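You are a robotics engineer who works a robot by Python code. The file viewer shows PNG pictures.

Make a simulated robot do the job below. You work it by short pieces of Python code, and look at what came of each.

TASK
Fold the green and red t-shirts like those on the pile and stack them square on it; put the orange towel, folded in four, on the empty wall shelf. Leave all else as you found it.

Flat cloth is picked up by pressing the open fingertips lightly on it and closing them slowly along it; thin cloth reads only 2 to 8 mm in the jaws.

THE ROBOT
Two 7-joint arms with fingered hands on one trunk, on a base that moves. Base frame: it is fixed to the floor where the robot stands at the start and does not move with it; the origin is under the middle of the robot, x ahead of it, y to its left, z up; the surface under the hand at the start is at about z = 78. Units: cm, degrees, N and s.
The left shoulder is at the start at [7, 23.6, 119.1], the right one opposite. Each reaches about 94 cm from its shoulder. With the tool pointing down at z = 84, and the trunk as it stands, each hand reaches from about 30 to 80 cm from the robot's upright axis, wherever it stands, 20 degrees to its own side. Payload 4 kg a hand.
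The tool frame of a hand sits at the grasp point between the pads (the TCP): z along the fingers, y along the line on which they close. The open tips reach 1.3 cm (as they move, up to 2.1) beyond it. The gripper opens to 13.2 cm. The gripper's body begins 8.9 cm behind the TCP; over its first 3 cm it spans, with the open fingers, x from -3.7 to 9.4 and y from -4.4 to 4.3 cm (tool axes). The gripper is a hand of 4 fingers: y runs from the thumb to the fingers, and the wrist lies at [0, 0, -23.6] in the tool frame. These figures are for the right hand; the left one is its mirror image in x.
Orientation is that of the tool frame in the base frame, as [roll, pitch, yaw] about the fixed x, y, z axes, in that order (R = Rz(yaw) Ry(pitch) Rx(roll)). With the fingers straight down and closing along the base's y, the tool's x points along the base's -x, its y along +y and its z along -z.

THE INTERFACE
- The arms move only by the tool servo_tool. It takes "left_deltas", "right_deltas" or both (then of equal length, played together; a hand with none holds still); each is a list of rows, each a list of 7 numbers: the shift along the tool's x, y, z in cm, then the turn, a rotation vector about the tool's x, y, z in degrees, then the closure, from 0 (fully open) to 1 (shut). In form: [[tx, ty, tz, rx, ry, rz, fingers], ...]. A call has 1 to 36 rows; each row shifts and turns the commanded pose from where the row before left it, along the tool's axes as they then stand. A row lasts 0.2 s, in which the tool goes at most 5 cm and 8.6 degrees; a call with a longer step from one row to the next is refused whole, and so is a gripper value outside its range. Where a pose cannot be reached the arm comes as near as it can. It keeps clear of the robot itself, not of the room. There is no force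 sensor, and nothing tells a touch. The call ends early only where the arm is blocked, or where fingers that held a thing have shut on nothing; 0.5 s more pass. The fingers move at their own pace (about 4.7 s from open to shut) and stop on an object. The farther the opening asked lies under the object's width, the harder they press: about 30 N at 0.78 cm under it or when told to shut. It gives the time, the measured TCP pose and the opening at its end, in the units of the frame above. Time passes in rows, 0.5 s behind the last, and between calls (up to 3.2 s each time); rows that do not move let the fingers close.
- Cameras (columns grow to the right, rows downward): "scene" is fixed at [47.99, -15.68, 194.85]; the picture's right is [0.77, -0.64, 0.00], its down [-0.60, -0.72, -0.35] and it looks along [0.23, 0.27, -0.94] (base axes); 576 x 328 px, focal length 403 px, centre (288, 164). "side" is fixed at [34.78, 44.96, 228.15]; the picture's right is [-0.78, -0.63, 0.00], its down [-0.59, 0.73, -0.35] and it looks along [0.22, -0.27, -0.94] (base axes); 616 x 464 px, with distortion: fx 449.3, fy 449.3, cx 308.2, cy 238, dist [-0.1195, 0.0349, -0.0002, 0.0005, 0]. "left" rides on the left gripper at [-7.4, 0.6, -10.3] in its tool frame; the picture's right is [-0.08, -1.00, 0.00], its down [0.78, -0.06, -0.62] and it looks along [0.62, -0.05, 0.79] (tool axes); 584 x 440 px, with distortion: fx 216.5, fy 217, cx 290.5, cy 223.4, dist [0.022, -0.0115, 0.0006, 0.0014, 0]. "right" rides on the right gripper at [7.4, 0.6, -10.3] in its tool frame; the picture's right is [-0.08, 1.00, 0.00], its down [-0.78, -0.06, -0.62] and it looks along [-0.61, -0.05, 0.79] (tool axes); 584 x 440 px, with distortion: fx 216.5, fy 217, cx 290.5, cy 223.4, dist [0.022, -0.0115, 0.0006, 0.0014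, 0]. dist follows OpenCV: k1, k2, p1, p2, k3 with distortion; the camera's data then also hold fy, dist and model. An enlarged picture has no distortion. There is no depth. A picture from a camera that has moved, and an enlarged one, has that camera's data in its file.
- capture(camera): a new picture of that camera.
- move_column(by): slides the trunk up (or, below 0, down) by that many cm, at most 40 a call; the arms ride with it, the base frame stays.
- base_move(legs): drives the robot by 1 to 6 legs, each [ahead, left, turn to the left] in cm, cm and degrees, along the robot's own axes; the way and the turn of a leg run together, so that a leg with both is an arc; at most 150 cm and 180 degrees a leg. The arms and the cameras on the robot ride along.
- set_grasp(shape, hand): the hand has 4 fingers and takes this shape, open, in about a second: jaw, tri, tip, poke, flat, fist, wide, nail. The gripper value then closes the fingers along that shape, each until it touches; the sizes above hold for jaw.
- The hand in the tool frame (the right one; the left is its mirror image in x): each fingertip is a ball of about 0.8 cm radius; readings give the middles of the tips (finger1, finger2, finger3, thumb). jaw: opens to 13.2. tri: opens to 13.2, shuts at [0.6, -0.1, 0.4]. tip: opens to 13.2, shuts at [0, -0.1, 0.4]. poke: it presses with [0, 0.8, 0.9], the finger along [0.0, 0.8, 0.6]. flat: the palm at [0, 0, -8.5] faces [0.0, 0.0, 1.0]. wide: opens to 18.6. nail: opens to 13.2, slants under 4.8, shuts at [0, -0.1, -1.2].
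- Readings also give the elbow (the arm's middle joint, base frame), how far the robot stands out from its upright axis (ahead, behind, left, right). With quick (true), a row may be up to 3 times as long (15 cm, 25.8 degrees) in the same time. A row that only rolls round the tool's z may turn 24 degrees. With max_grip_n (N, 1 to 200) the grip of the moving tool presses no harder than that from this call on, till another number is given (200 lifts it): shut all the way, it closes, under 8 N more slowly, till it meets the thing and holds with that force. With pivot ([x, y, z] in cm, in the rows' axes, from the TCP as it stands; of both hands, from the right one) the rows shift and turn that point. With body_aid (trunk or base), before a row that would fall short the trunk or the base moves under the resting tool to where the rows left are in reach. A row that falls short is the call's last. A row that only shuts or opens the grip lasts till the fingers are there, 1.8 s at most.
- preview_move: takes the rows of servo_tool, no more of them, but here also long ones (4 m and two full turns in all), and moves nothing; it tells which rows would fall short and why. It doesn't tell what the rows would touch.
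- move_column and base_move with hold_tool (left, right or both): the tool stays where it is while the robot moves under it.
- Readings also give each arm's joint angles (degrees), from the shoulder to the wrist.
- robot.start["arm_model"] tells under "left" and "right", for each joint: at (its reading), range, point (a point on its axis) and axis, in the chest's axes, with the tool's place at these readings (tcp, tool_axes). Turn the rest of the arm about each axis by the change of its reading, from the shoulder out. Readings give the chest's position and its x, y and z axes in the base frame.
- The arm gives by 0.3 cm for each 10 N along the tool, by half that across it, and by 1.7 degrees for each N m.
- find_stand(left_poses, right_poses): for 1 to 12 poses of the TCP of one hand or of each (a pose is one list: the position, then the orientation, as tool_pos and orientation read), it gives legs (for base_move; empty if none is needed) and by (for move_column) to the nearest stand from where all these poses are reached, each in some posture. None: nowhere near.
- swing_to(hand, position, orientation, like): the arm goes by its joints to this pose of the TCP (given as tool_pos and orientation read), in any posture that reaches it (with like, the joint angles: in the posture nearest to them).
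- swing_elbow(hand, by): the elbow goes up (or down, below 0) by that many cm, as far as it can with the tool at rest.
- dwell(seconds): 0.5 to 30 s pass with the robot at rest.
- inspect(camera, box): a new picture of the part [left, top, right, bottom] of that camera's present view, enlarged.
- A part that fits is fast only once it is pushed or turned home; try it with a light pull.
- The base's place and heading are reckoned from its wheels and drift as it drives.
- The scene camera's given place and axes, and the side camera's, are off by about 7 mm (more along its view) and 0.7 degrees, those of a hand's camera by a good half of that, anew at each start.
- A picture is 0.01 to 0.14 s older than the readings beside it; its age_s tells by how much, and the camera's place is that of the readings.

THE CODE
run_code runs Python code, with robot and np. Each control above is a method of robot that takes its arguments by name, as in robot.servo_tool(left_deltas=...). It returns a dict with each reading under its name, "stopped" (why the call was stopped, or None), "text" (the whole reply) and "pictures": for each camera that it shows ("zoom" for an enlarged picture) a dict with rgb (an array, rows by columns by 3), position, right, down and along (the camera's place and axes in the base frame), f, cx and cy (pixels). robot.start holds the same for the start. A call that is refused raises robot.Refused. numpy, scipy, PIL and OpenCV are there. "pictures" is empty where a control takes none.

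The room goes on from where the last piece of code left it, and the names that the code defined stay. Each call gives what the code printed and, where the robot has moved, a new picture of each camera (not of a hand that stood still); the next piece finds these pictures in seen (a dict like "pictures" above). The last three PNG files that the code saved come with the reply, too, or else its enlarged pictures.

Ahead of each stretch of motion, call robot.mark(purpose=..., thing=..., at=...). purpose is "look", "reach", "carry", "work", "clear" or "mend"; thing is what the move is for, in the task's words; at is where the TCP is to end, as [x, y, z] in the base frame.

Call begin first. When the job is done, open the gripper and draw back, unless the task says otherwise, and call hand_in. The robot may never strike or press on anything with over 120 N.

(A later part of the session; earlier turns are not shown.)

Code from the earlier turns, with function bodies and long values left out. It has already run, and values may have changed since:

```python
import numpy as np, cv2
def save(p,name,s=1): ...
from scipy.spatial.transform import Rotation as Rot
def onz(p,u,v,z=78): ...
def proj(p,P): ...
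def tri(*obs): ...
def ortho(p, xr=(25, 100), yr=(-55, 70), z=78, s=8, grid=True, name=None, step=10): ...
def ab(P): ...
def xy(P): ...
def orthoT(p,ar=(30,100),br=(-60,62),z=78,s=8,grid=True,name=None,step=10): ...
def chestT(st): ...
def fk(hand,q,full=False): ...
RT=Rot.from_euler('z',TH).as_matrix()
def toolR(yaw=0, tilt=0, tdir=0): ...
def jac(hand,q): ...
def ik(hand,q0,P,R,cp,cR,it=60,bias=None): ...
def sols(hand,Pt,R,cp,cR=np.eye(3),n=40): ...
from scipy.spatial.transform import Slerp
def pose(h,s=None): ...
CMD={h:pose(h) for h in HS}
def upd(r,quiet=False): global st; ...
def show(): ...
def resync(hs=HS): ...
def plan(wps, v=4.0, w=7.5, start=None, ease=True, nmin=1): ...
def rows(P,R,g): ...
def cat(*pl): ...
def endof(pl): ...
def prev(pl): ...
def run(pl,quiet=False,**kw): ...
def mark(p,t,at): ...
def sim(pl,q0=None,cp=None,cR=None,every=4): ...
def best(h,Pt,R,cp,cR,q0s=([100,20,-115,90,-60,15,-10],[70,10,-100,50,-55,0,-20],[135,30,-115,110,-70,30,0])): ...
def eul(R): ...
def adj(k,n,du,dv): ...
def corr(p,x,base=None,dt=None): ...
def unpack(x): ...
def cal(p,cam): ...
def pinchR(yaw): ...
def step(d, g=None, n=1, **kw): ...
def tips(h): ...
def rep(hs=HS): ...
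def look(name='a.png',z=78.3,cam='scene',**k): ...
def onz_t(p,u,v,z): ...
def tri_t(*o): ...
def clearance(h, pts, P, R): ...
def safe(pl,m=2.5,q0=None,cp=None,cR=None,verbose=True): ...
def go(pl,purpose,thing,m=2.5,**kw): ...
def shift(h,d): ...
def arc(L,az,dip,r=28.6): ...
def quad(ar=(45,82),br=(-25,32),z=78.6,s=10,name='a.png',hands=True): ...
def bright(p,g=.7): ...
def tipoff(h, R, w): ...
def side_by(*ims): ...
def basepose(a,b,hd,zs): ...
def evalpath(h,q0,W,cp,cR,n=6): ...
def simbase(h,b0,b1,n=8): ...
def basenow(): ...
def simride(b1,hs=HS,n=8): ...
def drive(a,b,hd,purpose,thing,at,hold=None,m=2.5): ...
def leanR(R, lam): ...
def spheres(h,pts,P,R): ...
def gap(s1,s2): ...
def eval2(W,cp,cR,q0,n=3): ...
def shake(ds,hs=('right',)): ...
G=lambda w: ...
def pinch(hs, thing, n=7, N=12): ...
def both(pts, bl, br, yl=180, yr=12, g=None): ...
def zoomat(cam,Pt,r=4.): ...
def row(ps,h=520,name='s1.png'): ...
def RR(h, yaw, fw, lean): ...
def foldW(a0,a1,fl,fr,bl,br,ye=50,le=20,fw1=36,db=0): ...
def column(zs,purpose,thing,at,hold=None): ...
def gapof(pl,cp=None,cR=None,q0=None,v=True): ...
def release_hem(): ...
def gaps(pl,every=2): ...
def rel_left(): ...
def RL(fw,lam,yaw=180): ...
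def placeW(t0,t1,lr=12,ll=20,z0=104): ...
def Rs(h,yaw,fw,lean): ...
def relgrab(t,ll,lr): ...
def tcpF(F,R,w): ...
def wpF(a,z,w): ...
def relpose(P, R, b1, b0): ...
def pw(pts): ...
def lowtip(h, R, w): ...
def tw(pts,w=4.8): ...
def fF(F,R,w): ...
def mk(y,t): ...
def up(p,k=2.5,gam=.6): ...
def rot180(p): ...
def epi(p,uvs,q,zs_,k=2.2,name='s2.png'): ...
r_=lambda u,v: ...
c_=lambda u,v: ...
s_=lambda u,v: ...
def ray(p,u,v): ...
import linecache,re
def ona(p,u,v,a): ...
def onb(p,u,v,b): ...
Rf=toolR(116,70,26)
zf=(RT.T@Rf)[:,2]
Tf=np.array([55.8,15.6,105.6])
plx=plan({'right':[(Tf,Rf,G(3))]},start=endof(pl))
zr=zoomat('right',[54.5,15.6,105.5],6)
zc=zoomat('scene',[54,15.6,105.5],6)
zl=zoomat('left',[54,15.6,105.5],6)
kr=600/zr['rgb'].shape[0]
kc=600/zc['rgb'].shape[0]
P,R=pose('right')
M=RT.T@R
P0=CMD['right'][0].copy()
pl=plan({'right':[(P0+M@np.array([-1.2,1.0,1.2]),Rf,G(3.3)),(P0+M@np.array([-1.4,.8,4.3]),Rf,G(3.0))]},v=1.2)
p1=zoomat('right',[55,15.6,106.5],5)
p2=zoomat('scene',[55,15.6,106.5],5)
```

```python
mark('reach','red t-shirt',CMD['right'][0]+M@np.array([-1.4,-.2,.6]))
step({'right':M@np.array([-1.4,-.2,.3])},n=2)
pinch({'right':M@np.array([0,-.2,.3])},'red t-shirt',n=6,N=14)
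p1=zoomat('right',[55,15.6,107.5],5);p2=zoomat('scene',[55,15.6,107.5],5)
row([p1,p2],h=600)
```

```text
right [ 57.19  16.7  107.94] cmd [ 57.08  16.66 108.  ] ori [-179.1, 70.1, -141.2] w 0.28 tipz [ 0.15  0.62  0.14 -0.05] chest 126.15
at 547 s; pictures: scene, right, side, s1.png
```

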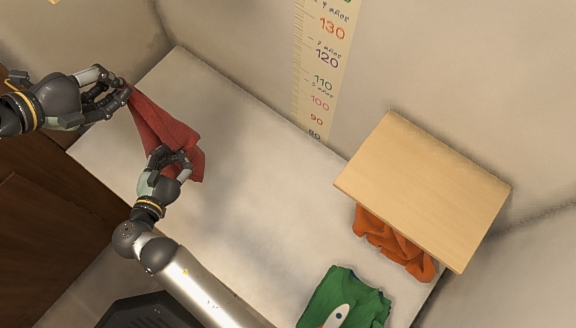

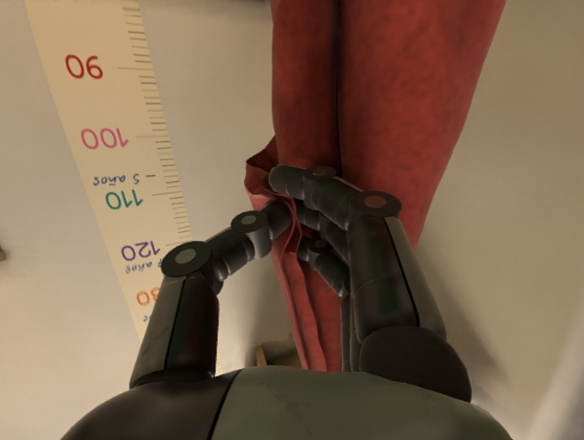

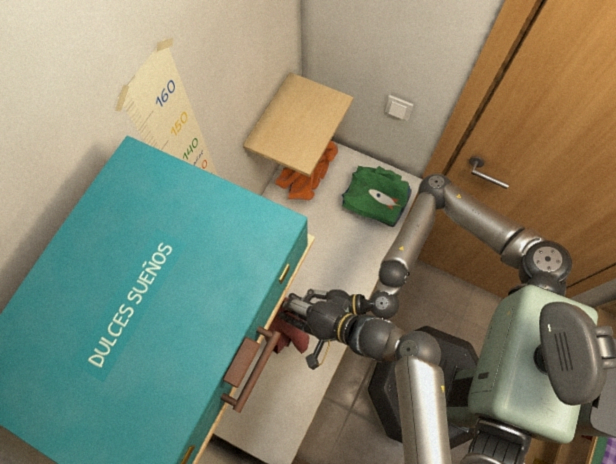

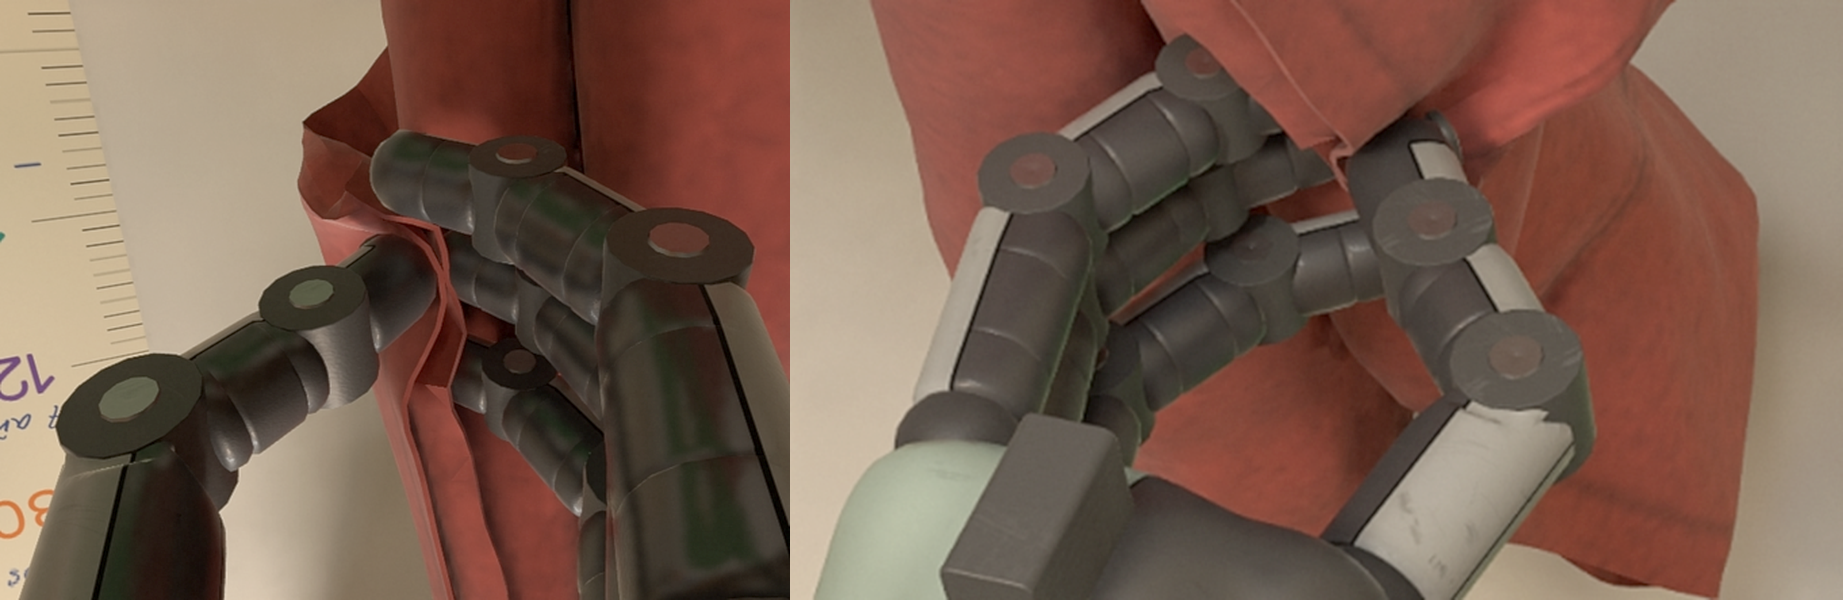

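```python
PL,RL_=CMD['left'];PR,RR_=CMD['right']
c0=(PL+PR)/2;d0=PL-PR;L0=np.linalg.norm(d0);print(L0)
c1=np.array([49,4.5,128.]);Rh=toolR(180,46,0)
W={'left':[],'right':[]}
sl=Slerp([0,1],Rot.from_matrix([RL_,Rh]));sr=Slerp([0,1],Rot.from_matrix([RR_,Rh]))
th0=np.arctan2(d0[2],d0[1])
for t in np.linspace(0,1,7)[1:]:
    th=th0*(1-t);d=np.array([d0[0]*(1-t)/L0,np.cos(th),np.sin(th)]);d/=np.linalg.norm(d)
    L=26.0-1.5*np.sin(np.pi*t)+.6*t
    c=c0*(1-t)+c1*t
    W['left'].append((c+d*L/2,sl(t).as_matrix(),1.));W['right'].append((c-d*L/2,sr(t).as_matrix(),1.))
pl=plan(W,v=3,w=7);gapof(pl)
go(pl,'work','red t-shirt',m=4)
row([robot.capture(camera='left')['pictures']['left'],robot.capture(camera='right')['pictures']['right']],h=600)
row([zoomat('scene',[50,4,110],24),zoomat('side',[50,4,110],26)],h=600,name='s2.png')
```

```text
26.565382062713336
gap between arms 17.0 row 13
left least room 9.6 leftwall row 5 ikerr 0.0 elbow b 44..47 end q [ 151.   25. -109.  123.  -69.    5.    3.] el [ 17.  44. 154.]
right least room 12.4 rightwall row 11 ikerr 0.0 elbow b -37..-28 end q [ 149.   43. -103.  132.  -84.    4.    1.] el [ 22. -37. 149.]
13 rows: every row is in reach
left P [ 48.94  17.74 128.15] cmd [ 49.   17.8 128. ] z [ 0.72  0.   -0.69] y [-0.69  0.   -0.72] w 0.0 q [ 152.   25. -109.  123.  -69.    5.    4.] el [ 17.  44. 155.]
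right P [ 49.06  -8.77 127.91] cmd [ 49.   -8.8 128. ] z [ 0.72 -0.   -0.7 ] y [-0.7   0.   -0.72] w 0.23 q [ 156.   42. -112.  133.  -78.    6.    2.] el [ 19. -36. 151.]
t 550.9 chest [-4.46, 5.93, 126.17] base [-4.65, 5.78, 16.4] out [55.0, 29.0, 42.0, 52.0]
at 552 s; pictures: scene, right, left, side, s1.png, s2.png
```

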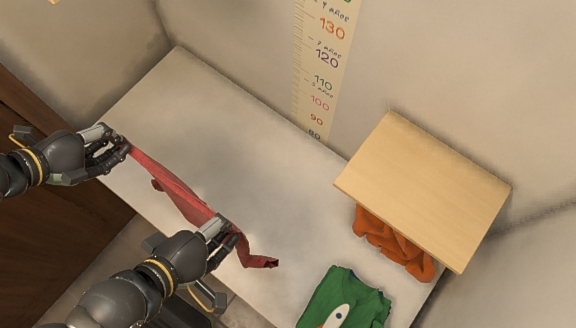

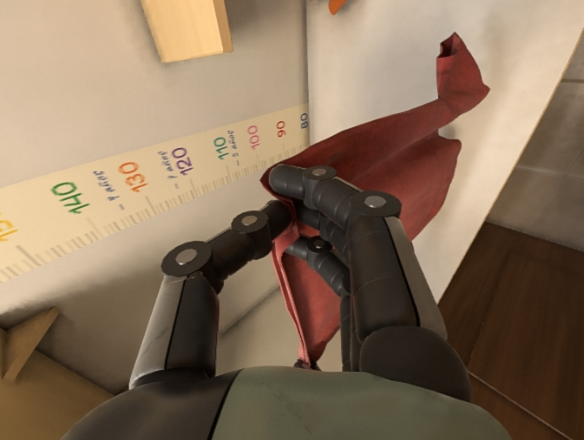

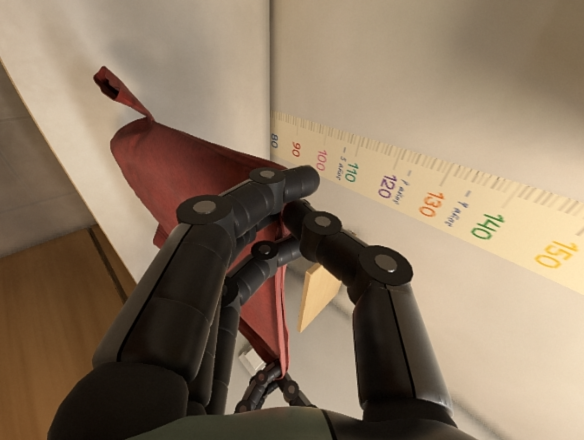

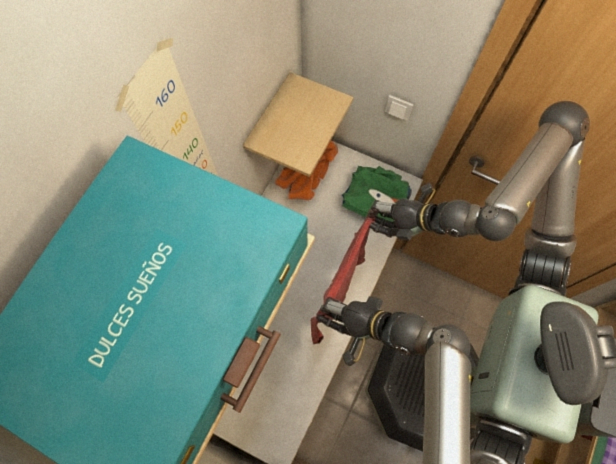

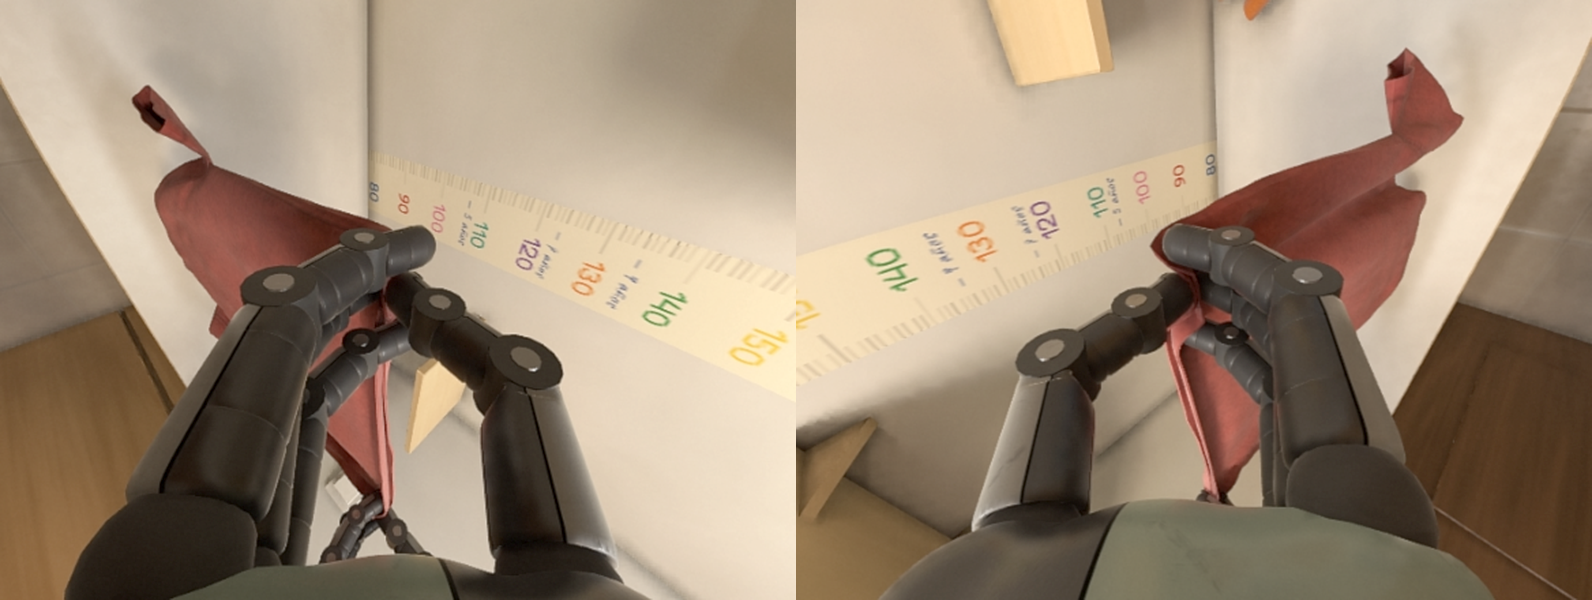

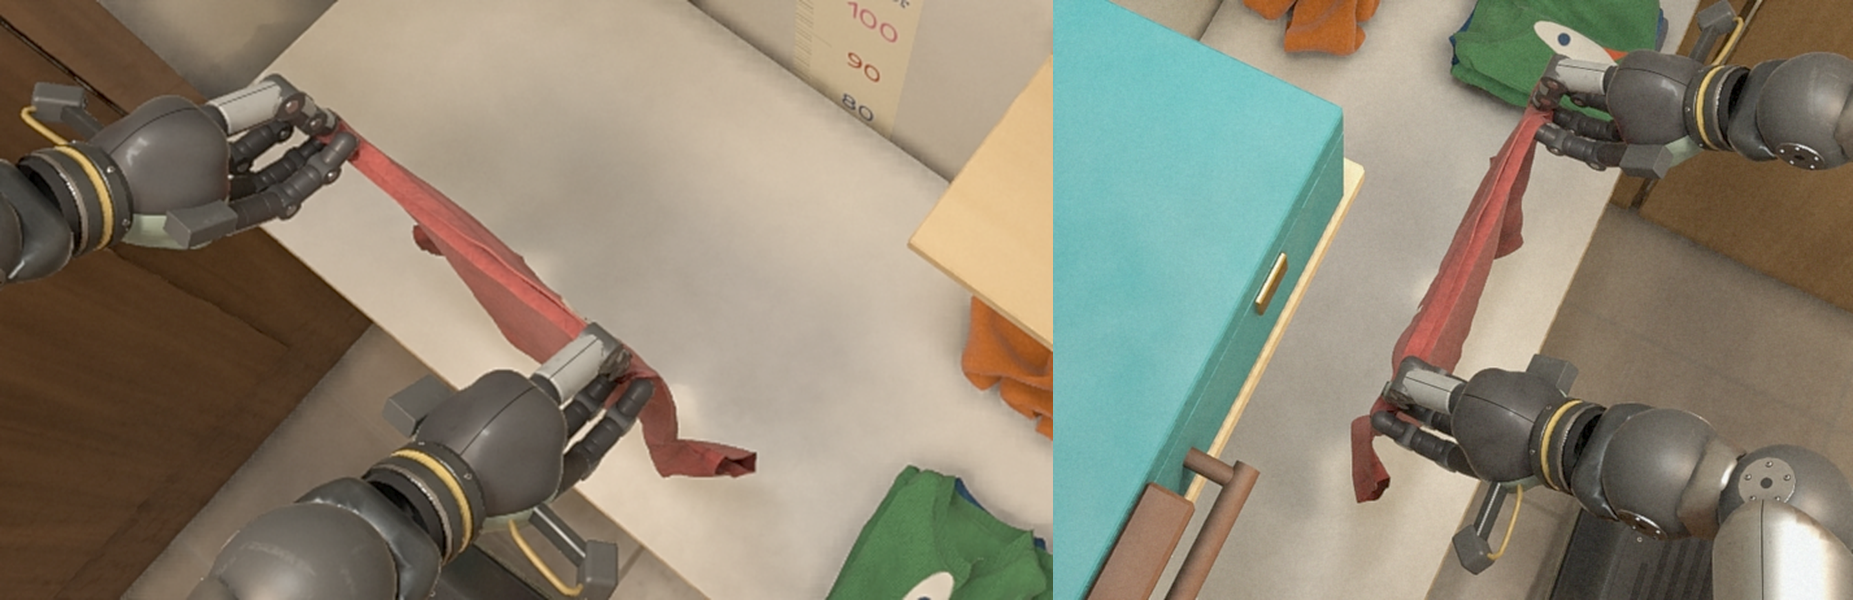

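```python
ks_=sorted([k for k in linecache.cache if re.match(r'code\d+$',k)],key=lambda s:int(s[4:]));print(ks_[0],ks_[-1],len(ks_))
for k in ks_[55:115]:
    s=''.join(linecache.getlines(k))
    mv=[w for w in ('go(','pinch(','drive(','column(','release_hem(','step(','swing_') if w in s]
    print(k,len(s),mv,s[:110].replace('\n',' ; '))
```

```text
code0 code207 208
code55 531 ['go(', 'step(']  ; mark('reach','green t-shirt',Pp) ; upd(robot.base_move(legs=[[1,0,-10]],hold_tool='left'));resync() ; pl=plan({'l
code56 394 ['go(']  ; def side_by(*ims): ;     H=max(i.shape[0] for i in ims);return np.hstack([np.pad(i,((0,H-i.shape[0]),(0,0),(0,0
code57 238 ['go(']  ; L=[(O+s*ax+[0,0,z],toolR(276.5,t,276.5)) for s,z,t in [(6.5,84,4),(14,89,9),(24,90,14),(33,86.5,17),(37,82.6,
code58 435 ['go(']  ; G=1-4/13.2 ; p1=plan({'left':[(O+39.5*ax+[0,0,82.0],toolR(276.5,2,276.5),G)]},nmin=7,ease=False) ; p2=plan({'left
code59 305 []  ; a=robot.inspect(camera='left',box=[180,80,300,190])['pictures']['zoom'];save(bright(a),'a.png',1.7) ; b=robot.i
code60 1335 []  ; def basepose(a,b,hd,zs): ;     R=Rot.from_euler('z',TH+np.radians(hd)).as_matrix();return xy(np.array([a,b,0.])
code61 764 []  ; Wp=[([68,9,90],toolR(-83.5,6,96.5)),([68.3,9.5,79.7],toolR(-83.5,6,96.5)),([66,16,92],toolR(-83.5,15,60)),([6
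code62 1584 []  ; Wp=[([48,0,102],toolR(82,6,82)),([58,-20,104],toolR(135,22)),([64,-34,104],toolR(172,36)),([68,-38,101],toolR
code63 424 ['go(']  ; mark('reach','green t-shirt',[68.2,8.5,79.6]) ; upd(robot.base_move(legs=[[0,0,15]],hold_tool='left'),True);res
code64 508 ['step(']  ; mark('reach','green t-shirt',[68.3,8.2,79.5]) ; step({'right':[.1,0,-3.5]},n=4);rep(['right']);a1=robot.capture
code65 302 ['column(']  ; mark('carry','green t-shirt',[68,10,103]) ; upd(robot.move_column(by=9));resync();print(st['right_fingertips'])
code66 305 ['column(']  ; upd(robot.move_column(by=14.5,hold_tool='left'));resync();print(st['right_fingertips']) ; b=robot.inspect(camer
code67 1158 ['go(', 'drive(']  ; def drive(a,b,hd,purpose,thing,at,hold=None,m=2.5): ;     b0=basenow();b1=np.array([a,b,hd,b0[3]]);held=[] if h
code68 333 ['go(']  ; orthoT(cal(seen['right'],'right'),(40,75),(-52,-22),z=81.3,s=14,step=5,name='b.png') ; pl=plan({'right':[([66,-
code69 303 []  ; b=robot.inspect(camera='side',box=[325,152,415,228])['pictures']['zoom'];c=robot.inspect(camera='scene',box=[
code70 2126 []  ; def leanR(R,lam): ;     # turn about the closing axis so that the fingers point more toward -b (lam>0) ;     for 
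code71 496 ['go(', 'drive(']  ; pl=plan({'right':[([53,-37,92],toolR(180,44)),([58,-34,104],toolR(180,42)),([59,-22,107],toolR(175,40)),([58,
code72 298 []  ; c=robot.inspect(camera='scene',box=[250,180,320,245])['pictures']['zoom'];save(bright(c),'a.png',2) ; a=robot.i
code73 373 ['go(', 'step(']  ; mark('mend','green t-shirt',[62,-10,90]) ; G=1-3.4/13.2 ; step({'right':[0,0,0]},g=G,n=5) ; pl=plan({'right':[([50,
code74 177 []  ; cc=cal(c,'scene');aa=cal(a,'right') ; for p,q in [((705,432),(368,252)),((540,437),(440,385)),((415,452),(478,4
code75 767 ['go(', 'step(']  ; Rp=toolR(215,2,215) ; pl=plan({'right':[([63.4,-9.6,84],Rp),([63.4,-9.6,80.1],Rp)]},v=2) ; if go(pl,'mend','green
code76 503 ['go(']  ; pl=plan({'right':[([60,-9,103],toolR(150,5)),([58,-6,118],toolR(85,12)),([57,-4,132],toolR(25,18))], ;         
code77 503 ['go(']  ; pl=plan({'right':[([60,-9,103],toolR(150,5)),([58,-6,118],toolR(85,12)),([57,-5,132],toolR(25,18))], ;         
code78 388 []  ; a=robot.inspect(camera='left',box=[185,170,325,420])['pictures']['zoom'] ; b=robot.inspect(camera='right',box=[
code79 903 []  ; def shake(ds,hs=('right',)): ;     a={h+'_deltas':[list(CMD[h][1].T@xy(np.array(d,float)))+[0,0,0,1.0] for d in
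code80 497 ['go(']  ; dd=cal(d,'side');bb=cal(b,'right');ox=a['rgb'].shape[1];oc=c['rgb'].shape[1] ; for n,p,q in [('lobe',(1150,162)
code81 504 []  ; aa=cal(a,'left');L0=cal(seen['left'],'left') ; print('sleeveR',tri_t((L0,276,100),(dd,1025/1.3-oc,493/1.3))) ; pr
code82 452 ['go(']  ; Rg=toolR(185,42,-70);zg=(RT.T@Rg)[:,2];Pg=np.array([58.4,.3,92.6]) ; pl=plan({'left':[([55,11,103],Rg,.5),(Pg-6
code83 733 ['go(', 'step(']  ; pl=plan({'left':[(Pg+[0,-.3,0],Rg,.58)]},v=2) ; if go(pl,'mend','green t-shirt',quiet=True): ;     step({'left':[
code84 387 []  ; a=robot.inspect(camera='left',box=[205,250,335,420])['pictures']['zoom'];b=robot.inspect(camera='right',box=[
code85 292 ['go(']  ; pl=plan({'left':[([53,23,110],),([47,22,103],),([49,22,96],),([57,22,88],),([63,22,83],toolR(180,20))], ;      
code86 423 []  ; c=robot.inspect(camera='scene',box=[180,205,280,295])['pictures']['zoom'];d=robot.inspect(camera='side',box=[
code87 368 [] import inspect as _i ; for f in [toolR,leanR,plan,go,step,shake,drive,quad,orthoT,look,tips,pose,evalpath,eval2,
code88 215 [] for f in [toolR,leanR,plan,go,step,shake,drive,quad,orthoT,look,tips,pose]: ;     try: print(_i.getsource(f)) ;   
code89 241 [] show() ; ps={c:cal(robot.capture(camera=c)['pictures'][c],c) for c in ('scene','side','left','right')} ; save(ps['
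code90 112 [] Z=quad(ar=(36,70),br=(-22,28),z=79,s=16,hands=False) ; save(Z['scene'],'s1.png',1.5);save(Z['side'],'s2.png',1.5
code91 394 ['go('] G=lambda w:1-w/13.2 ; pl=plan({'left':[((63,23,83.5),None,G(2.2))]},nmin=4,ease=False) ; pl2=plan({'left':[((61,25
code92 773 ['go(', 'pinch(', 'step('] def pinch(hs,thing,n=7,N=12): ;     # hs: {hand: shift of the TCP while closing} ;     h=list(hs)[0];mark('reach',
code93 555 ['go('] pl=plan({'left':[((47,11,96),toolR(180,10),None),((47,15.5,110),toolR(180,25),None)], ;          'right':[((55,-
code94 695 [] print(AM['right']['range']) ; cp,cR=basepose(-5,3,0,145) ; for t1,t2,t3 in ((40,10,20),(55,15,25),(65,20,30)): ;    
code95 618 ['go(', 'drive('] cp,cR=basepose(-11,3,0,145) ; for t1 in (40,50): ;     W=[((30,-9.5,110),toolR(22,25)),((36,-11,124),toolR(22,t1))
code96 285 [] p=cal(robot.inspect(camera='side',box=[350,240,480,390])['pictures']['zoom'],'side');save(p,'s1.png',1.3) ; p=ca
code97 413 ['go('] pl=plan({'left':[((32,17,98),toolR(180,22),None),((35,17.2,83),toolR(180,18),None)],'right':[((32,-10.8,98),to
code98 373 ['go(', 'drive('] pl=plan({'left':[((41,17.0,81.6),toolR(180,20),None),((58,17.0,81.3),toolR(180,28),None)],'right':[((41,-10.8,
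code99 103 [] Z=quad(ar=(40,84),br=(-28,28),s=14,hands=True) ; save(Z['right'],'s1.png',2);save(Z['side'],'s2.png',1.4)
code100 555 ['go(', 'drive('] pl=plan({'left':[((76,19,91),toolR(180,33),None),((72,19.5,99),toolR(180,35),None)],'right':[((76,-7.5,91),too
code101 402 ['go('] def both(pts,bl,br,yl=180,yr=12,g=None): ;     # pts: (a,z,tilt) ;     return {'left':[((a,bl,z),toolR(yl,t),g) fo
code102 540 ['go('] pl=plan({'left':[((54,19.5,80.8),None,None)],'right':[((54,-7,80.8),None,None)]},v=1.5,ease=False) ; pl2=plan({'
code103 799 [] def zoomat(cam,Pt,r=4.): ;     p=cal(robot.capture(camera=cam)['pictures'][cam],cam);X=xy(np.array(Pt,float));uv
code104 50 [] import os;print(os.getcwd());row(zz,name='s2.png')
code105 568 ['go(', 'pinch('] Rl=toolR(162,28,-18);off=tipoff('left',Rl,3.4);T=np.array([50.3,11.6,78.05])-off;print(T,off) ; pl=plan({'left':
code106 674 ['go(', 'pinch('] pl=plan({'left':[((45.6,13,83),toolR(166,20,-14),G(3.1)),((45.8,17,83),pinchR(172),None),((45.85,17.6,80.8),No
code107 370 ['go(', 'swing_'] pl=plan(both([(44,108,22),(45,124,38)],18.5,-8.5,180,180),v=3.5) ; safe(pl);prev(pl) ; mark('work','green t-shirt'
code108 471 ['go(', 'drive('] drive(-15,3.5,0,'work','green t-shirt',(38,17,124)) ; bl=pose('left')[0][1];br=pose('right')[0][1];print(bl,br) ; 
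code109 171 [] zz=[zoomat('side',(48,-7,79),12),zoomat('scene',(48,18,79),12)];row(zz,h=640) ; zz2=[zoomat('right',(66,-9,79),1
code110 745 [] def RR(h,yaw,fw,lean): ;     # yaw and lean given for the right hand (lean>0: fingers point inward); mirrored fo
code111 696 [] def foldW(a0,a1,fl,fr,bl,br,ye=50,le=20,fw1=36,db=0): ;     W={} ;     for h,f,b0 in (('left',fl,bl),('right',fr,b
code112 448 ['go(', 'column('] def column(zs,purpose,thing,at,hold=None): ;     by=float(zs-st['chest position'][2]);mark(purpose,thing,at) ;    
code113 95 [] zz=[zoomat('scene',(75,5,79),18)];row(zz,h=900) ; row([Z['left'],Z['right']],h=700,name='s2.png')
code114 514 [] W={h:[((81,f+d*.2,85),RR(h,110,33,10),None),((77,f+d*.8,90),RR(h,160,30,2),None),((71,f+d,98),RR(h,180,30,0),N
at 552 s; pictures: none, as the robot has not moved
```

```python
ok=drive(-12.5,4.5,0,'work','red t-shirt',(40,12,128))
print(pose('left')[0],pose('right')[0])
bl,br=18.3,-8.6
pl=plan(both([(36.5,116,32),(35,98,17),(35.5,85,12)],bl,br,180,180),v=4)
pl2=plan(both([(41,81.4,14),(57,81.1,22)],bl,br,180,180),v=2.5,start=endof(pl))
p=cat(pl,pl2);print(np.linalg.norm(p['left'][0]-p['right'][0],axis=1).round(1))
r=go(p,'work','red t-shirt',quiet=True) if ok else None
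if r is not None and not r['stopped']:
    drive(7.5,4.5,0,'work','red t-shirt',(77,bl,81.1));show()
    Z=quad(ar=(28,85),br=(-26,36),s=13,hands=False)
```

```text
left riding: room 13.1 leftwall tcp [ 40.3  10.9 128.5]
right riding: room 8.9 rightwall tcp [ 38.2 -15.5 128.2]
base [-12.5    4.78   0.3  126.18]
[ 40.19  11.35 128.19] [ 38.17 -15.1  128.  ]
[26.5 26.6 26.7 26.8 26.9 26.9 26.9 26.9 26.9 26.9 26.9 26.9 26.9 26.9 26.9 26.9 26.9 26.9 26.9 26.9 26.9 26.9 26.9 26.9 26.9]
left least room 6.0 table row 24 ikerr 0.0 elbow b 33..45 end q [  95.   13. -135.   71.  -39.   -2.  -25.] el [ 28.  33. 127.]
right least room 6.0 table row 24 ikerr 0.0 elbow b -39..-24 end q [  94.   12. -134.   71.  -41.   -3.  -25.] el [ 29. -24. 127.]
24 rows: every row is in reach
left riding: room 6.4 table tcp [77.2 17.9 81.5]
right riding: room 4.3 wallshelf tcp [77.  -9.2 81.5]
base [  6.83   4.13   0.2  125.81]
left P [77.17 17.97 80.97] cmd [77.17 17.97 80.97] z [ 0.38 -0.   -0.93] y [-0.93 -0.   -0.38] w 0.0 q [  92.   17. -125.   72.  -46.   -8.  -31.] el [ 48.  35. 125.]
right P [77.07 -8.96 80.96] cmd [77.07 -8.96 80.96] z [ 0.38 -0.   -0.93] y [-0.93 -0.   -0.38] w 0.0 q [  91.   17. -123.   73.  -47.   -9.  -32.] el [ 48. -27. 124.]
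t 562.9 chest [6.77, 5.85, 125.81] base [5.83, 5.45, 12.1] out [73.0, 29.0, 40.0, 40.0]
at 563 s; pictures: scene, right, left, side, a.png
```

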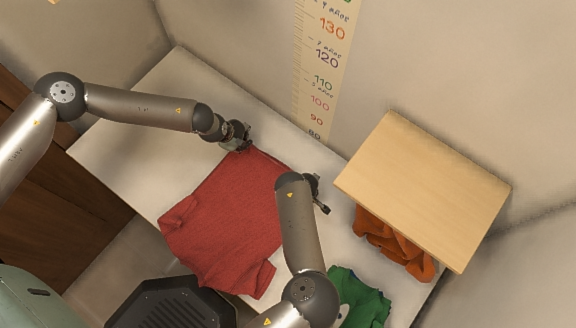

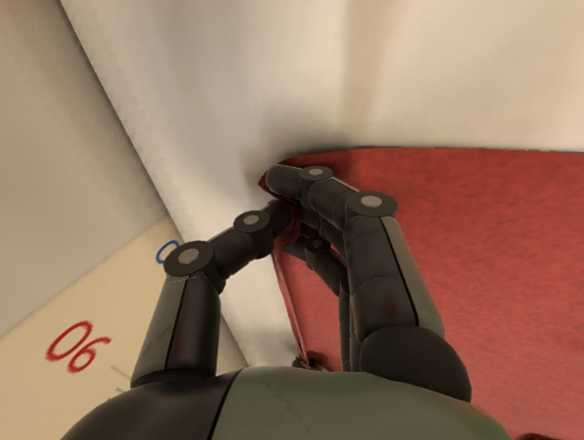

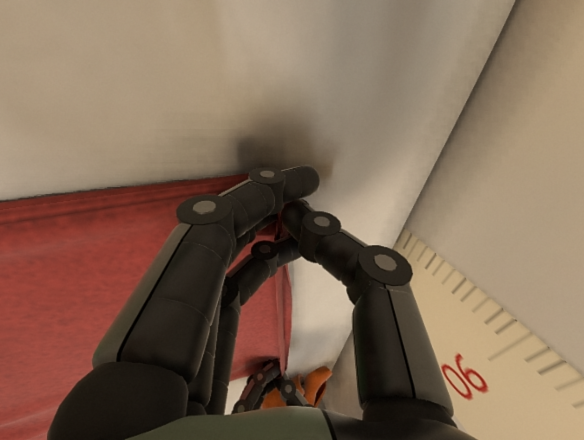

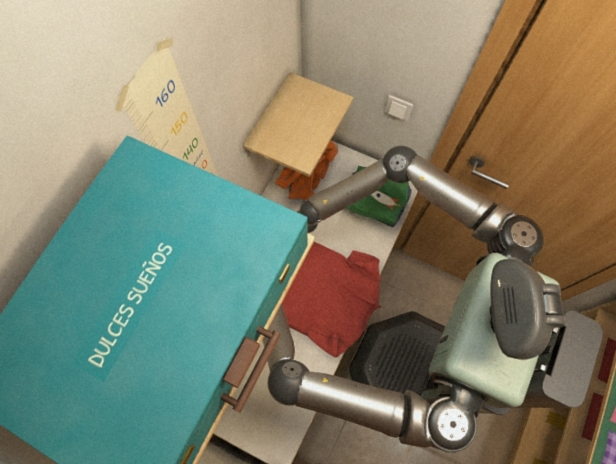

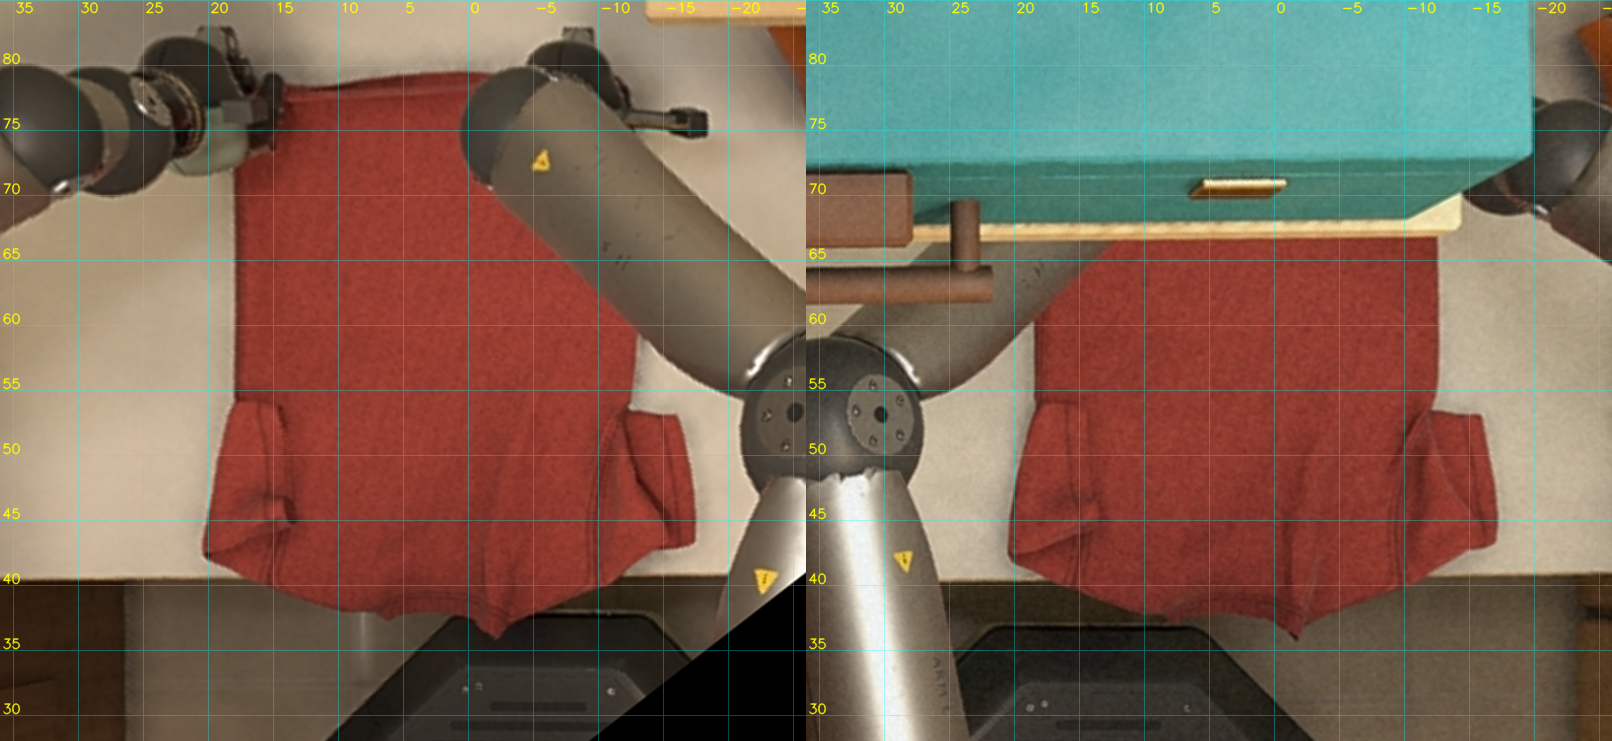

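```python
a1,a2=zoomat('scene',(47,17,79),8),zoomat('side',(47,17,79),9)
a3,a4=zoomat('scene',(47,-12,79),8),zoomat('side',(47,-12,79),9)
row([a1,a2],h=600);row([a3,a4],h=600,name='s2.png')
row([robot.capture(camera='left')['pictures']['left'],zoomat('left',(48,17,79),10)],h=600,name='s3.png')
```

```text
Traceback (most recent call last):
  File "code212", line 4, in <module>
    row([robot.capture(camera='left')['pictures']['left'],zoomat('left',(48,17,79),10)],h=600,name='s3.png')
                                                          ~~~~~~^^^^^^^^^^^^^^^^^^^^^^
  File "code103", line 4, in zoomat
    return cal(robot.inspect(camera=cam,box=bx)['pictures']['zoom'],cam)
               ~~~~~~~~~~~~~^^^^^^^^^^^^^^^^^^^
Refused: -448 is not a number from 0 to 584
at 563 s; pictures: s1.png, s2.png
```

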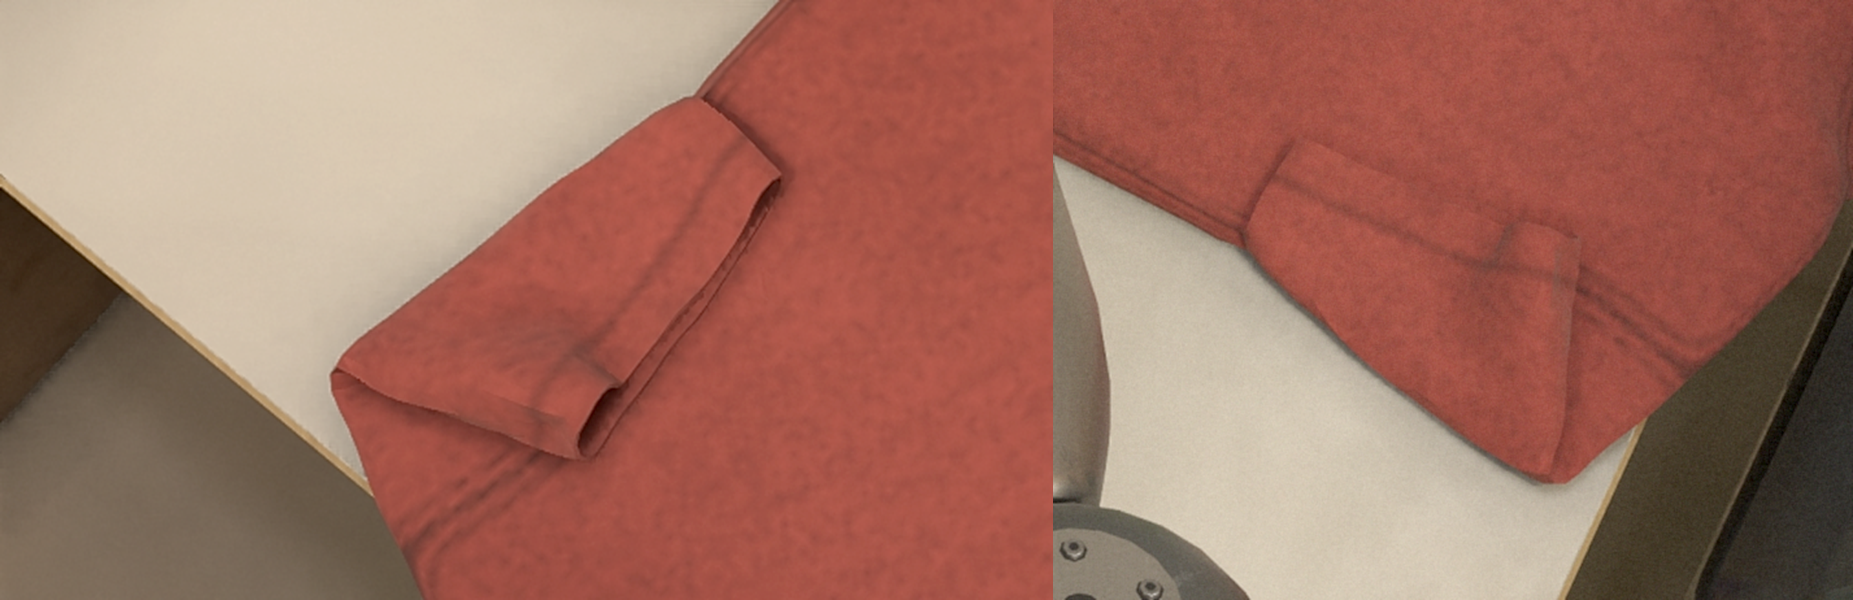

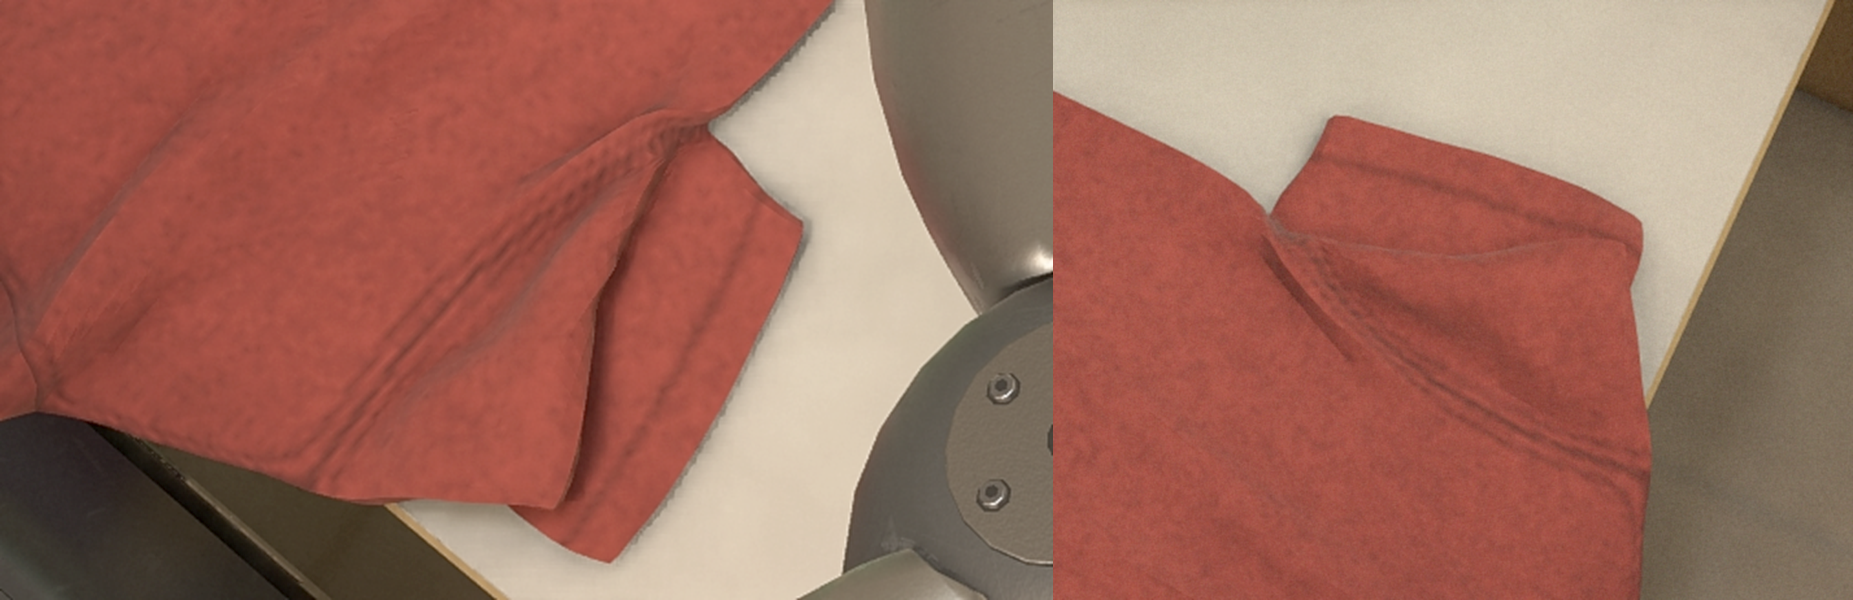

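```python
plr=release_hem()
pl3=plan({'left':[((79.5,19,88),toolR(155,25),None),((76,19.3,87),toolR(120,10),None),((75,19.0,84),pinchR(90),None)],
          'right':[((69,-3,89),toolR(155,25),None),((55,7,88),toolR(120,12),None),((46,14,85),pinchR(90),None)]},v=4,w=8,start=endof(plr))
pl=cat(plr,pl3)
if gapof(pl)>3:
    r=go(pl,'reach','red t-shirt')
    Z=quad(ar=(33,86),br=(-20,28),s=13)
```

```text
gap between arms 5.8 row 26
left least room 5.4 table row 8 ikerr 0.0 elbow b 27..37 end q [  98.    1. -147.   54.  -45.   36. -116.] el [ 49.  27. 128.]
right least room 3.7 wallshelf row 6 ikerr 0.0 elbow b -29..-15 end q [ 79.  -2. -96.  95. -83. -11.  97.] el [ 48. -15. 119.]
26 rows: every row is in reach
left P [75.05 19.03 84.05] cmd [75. 19. 84.] z [ 0.    0.03 -1.  ] y [-0.    1.    0.03] w 3.08 q [  92.    5. -128.   47.  -64.   25. -133.] el [ 49.  28. 125.]
right P [46.19 14.09 85.04] cmd [46. 14. 85.] z [-0.    0.03 -1.  ] y [-0.01  1.    0.03] w 3.13 q [  89.   -4. -106.   98.  -72.   -3.  101.] el [ 49. -14. 125.]
t 569.3 chest [6.68, 5.91, 125.77] base [5.83, 5.45, 12.1] out [78.0, 29.0, 32.0, 30.0]
at 569 s; pictures: scene, right, left, side, a.png
```

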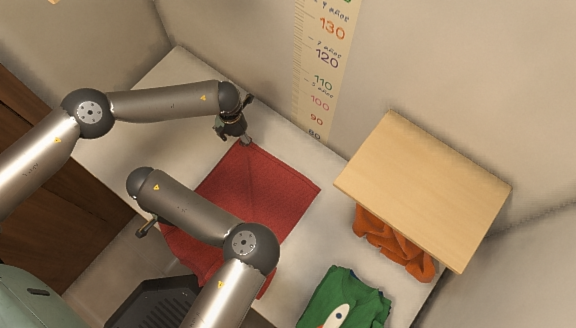

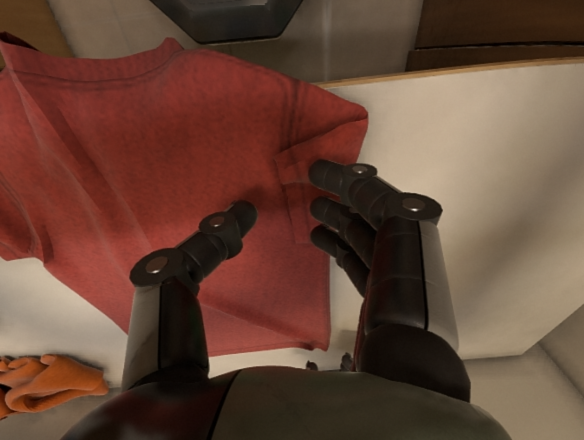

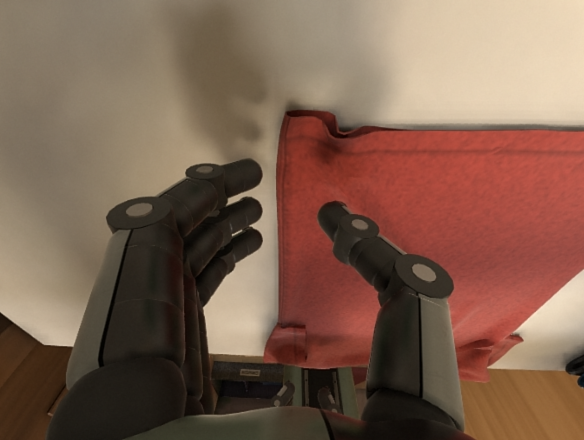

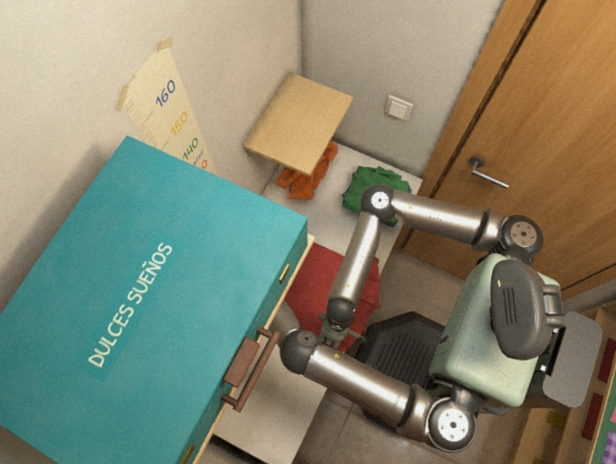

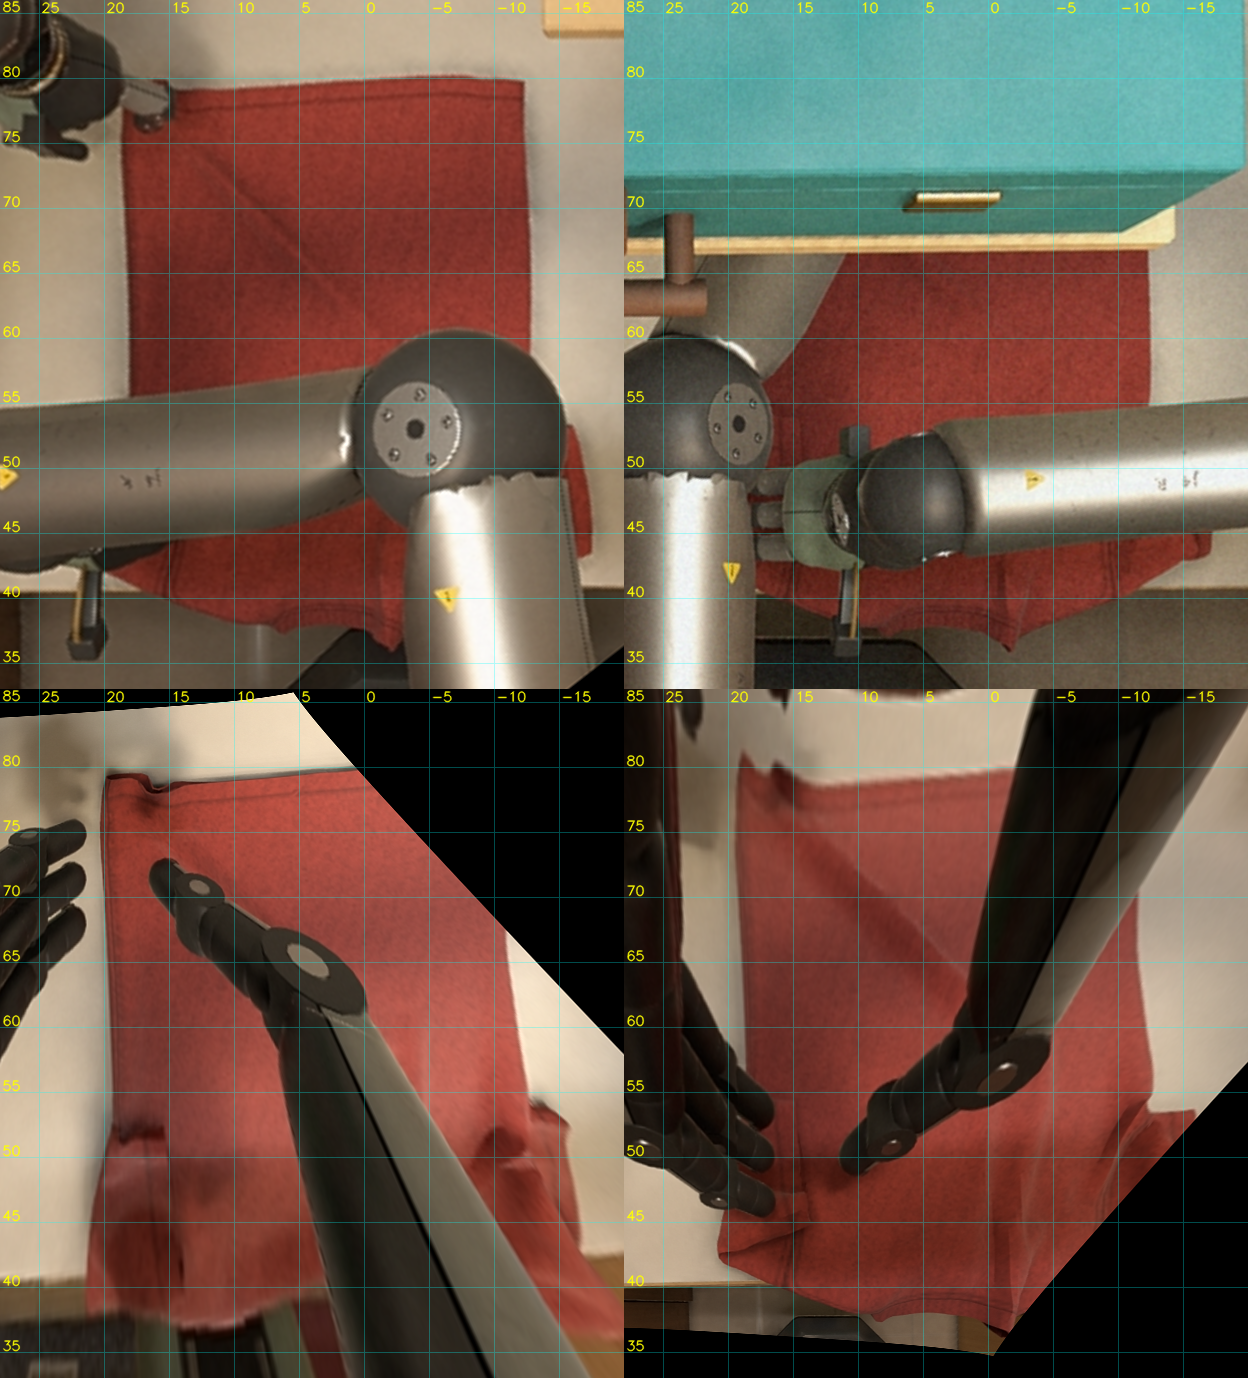

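```python
zr=zoomat('right',(46.5,14.5,79.5),5);save(up(zr,2),'s1.png')
k1=600/a1['rgb'].shape[0];k2=600/a2['rgb'].shape[0];ox=int(600*a1['rgb'].shape[1]/a1['rgb'].shape[0])
print('loop top',tri_t((a1,612/k1,387/k1),(a2,(1520-ox)/k2,222/k2)))
print('near corner',tri_t((a1,585/k1,459/k1),(a2,(1578-ox)/k2,238/k2)))
print('far corner',tri_t((a1,781/k1,178/k1),(a2,(1293-ox)/k2,142/k2)))
print('fold near',tri_t((a1,335/k1,370/k1),(a2,(1550-ox)/k2,482/k2)))
```

```text
loop top (array([46.46, 13.84, 79.02]), [0.14, 0.14])
near corner (array([44.63, 13.32, 78.19]), [0.11, 0.11])
far corner (array([53.8 , 14.64, 77.7 ]), [0.02, 0.02])
fold near (array([42.21, 20.34, 78.17]), [0.13, 0.13])
at 569 s; pictures: s1.png
```

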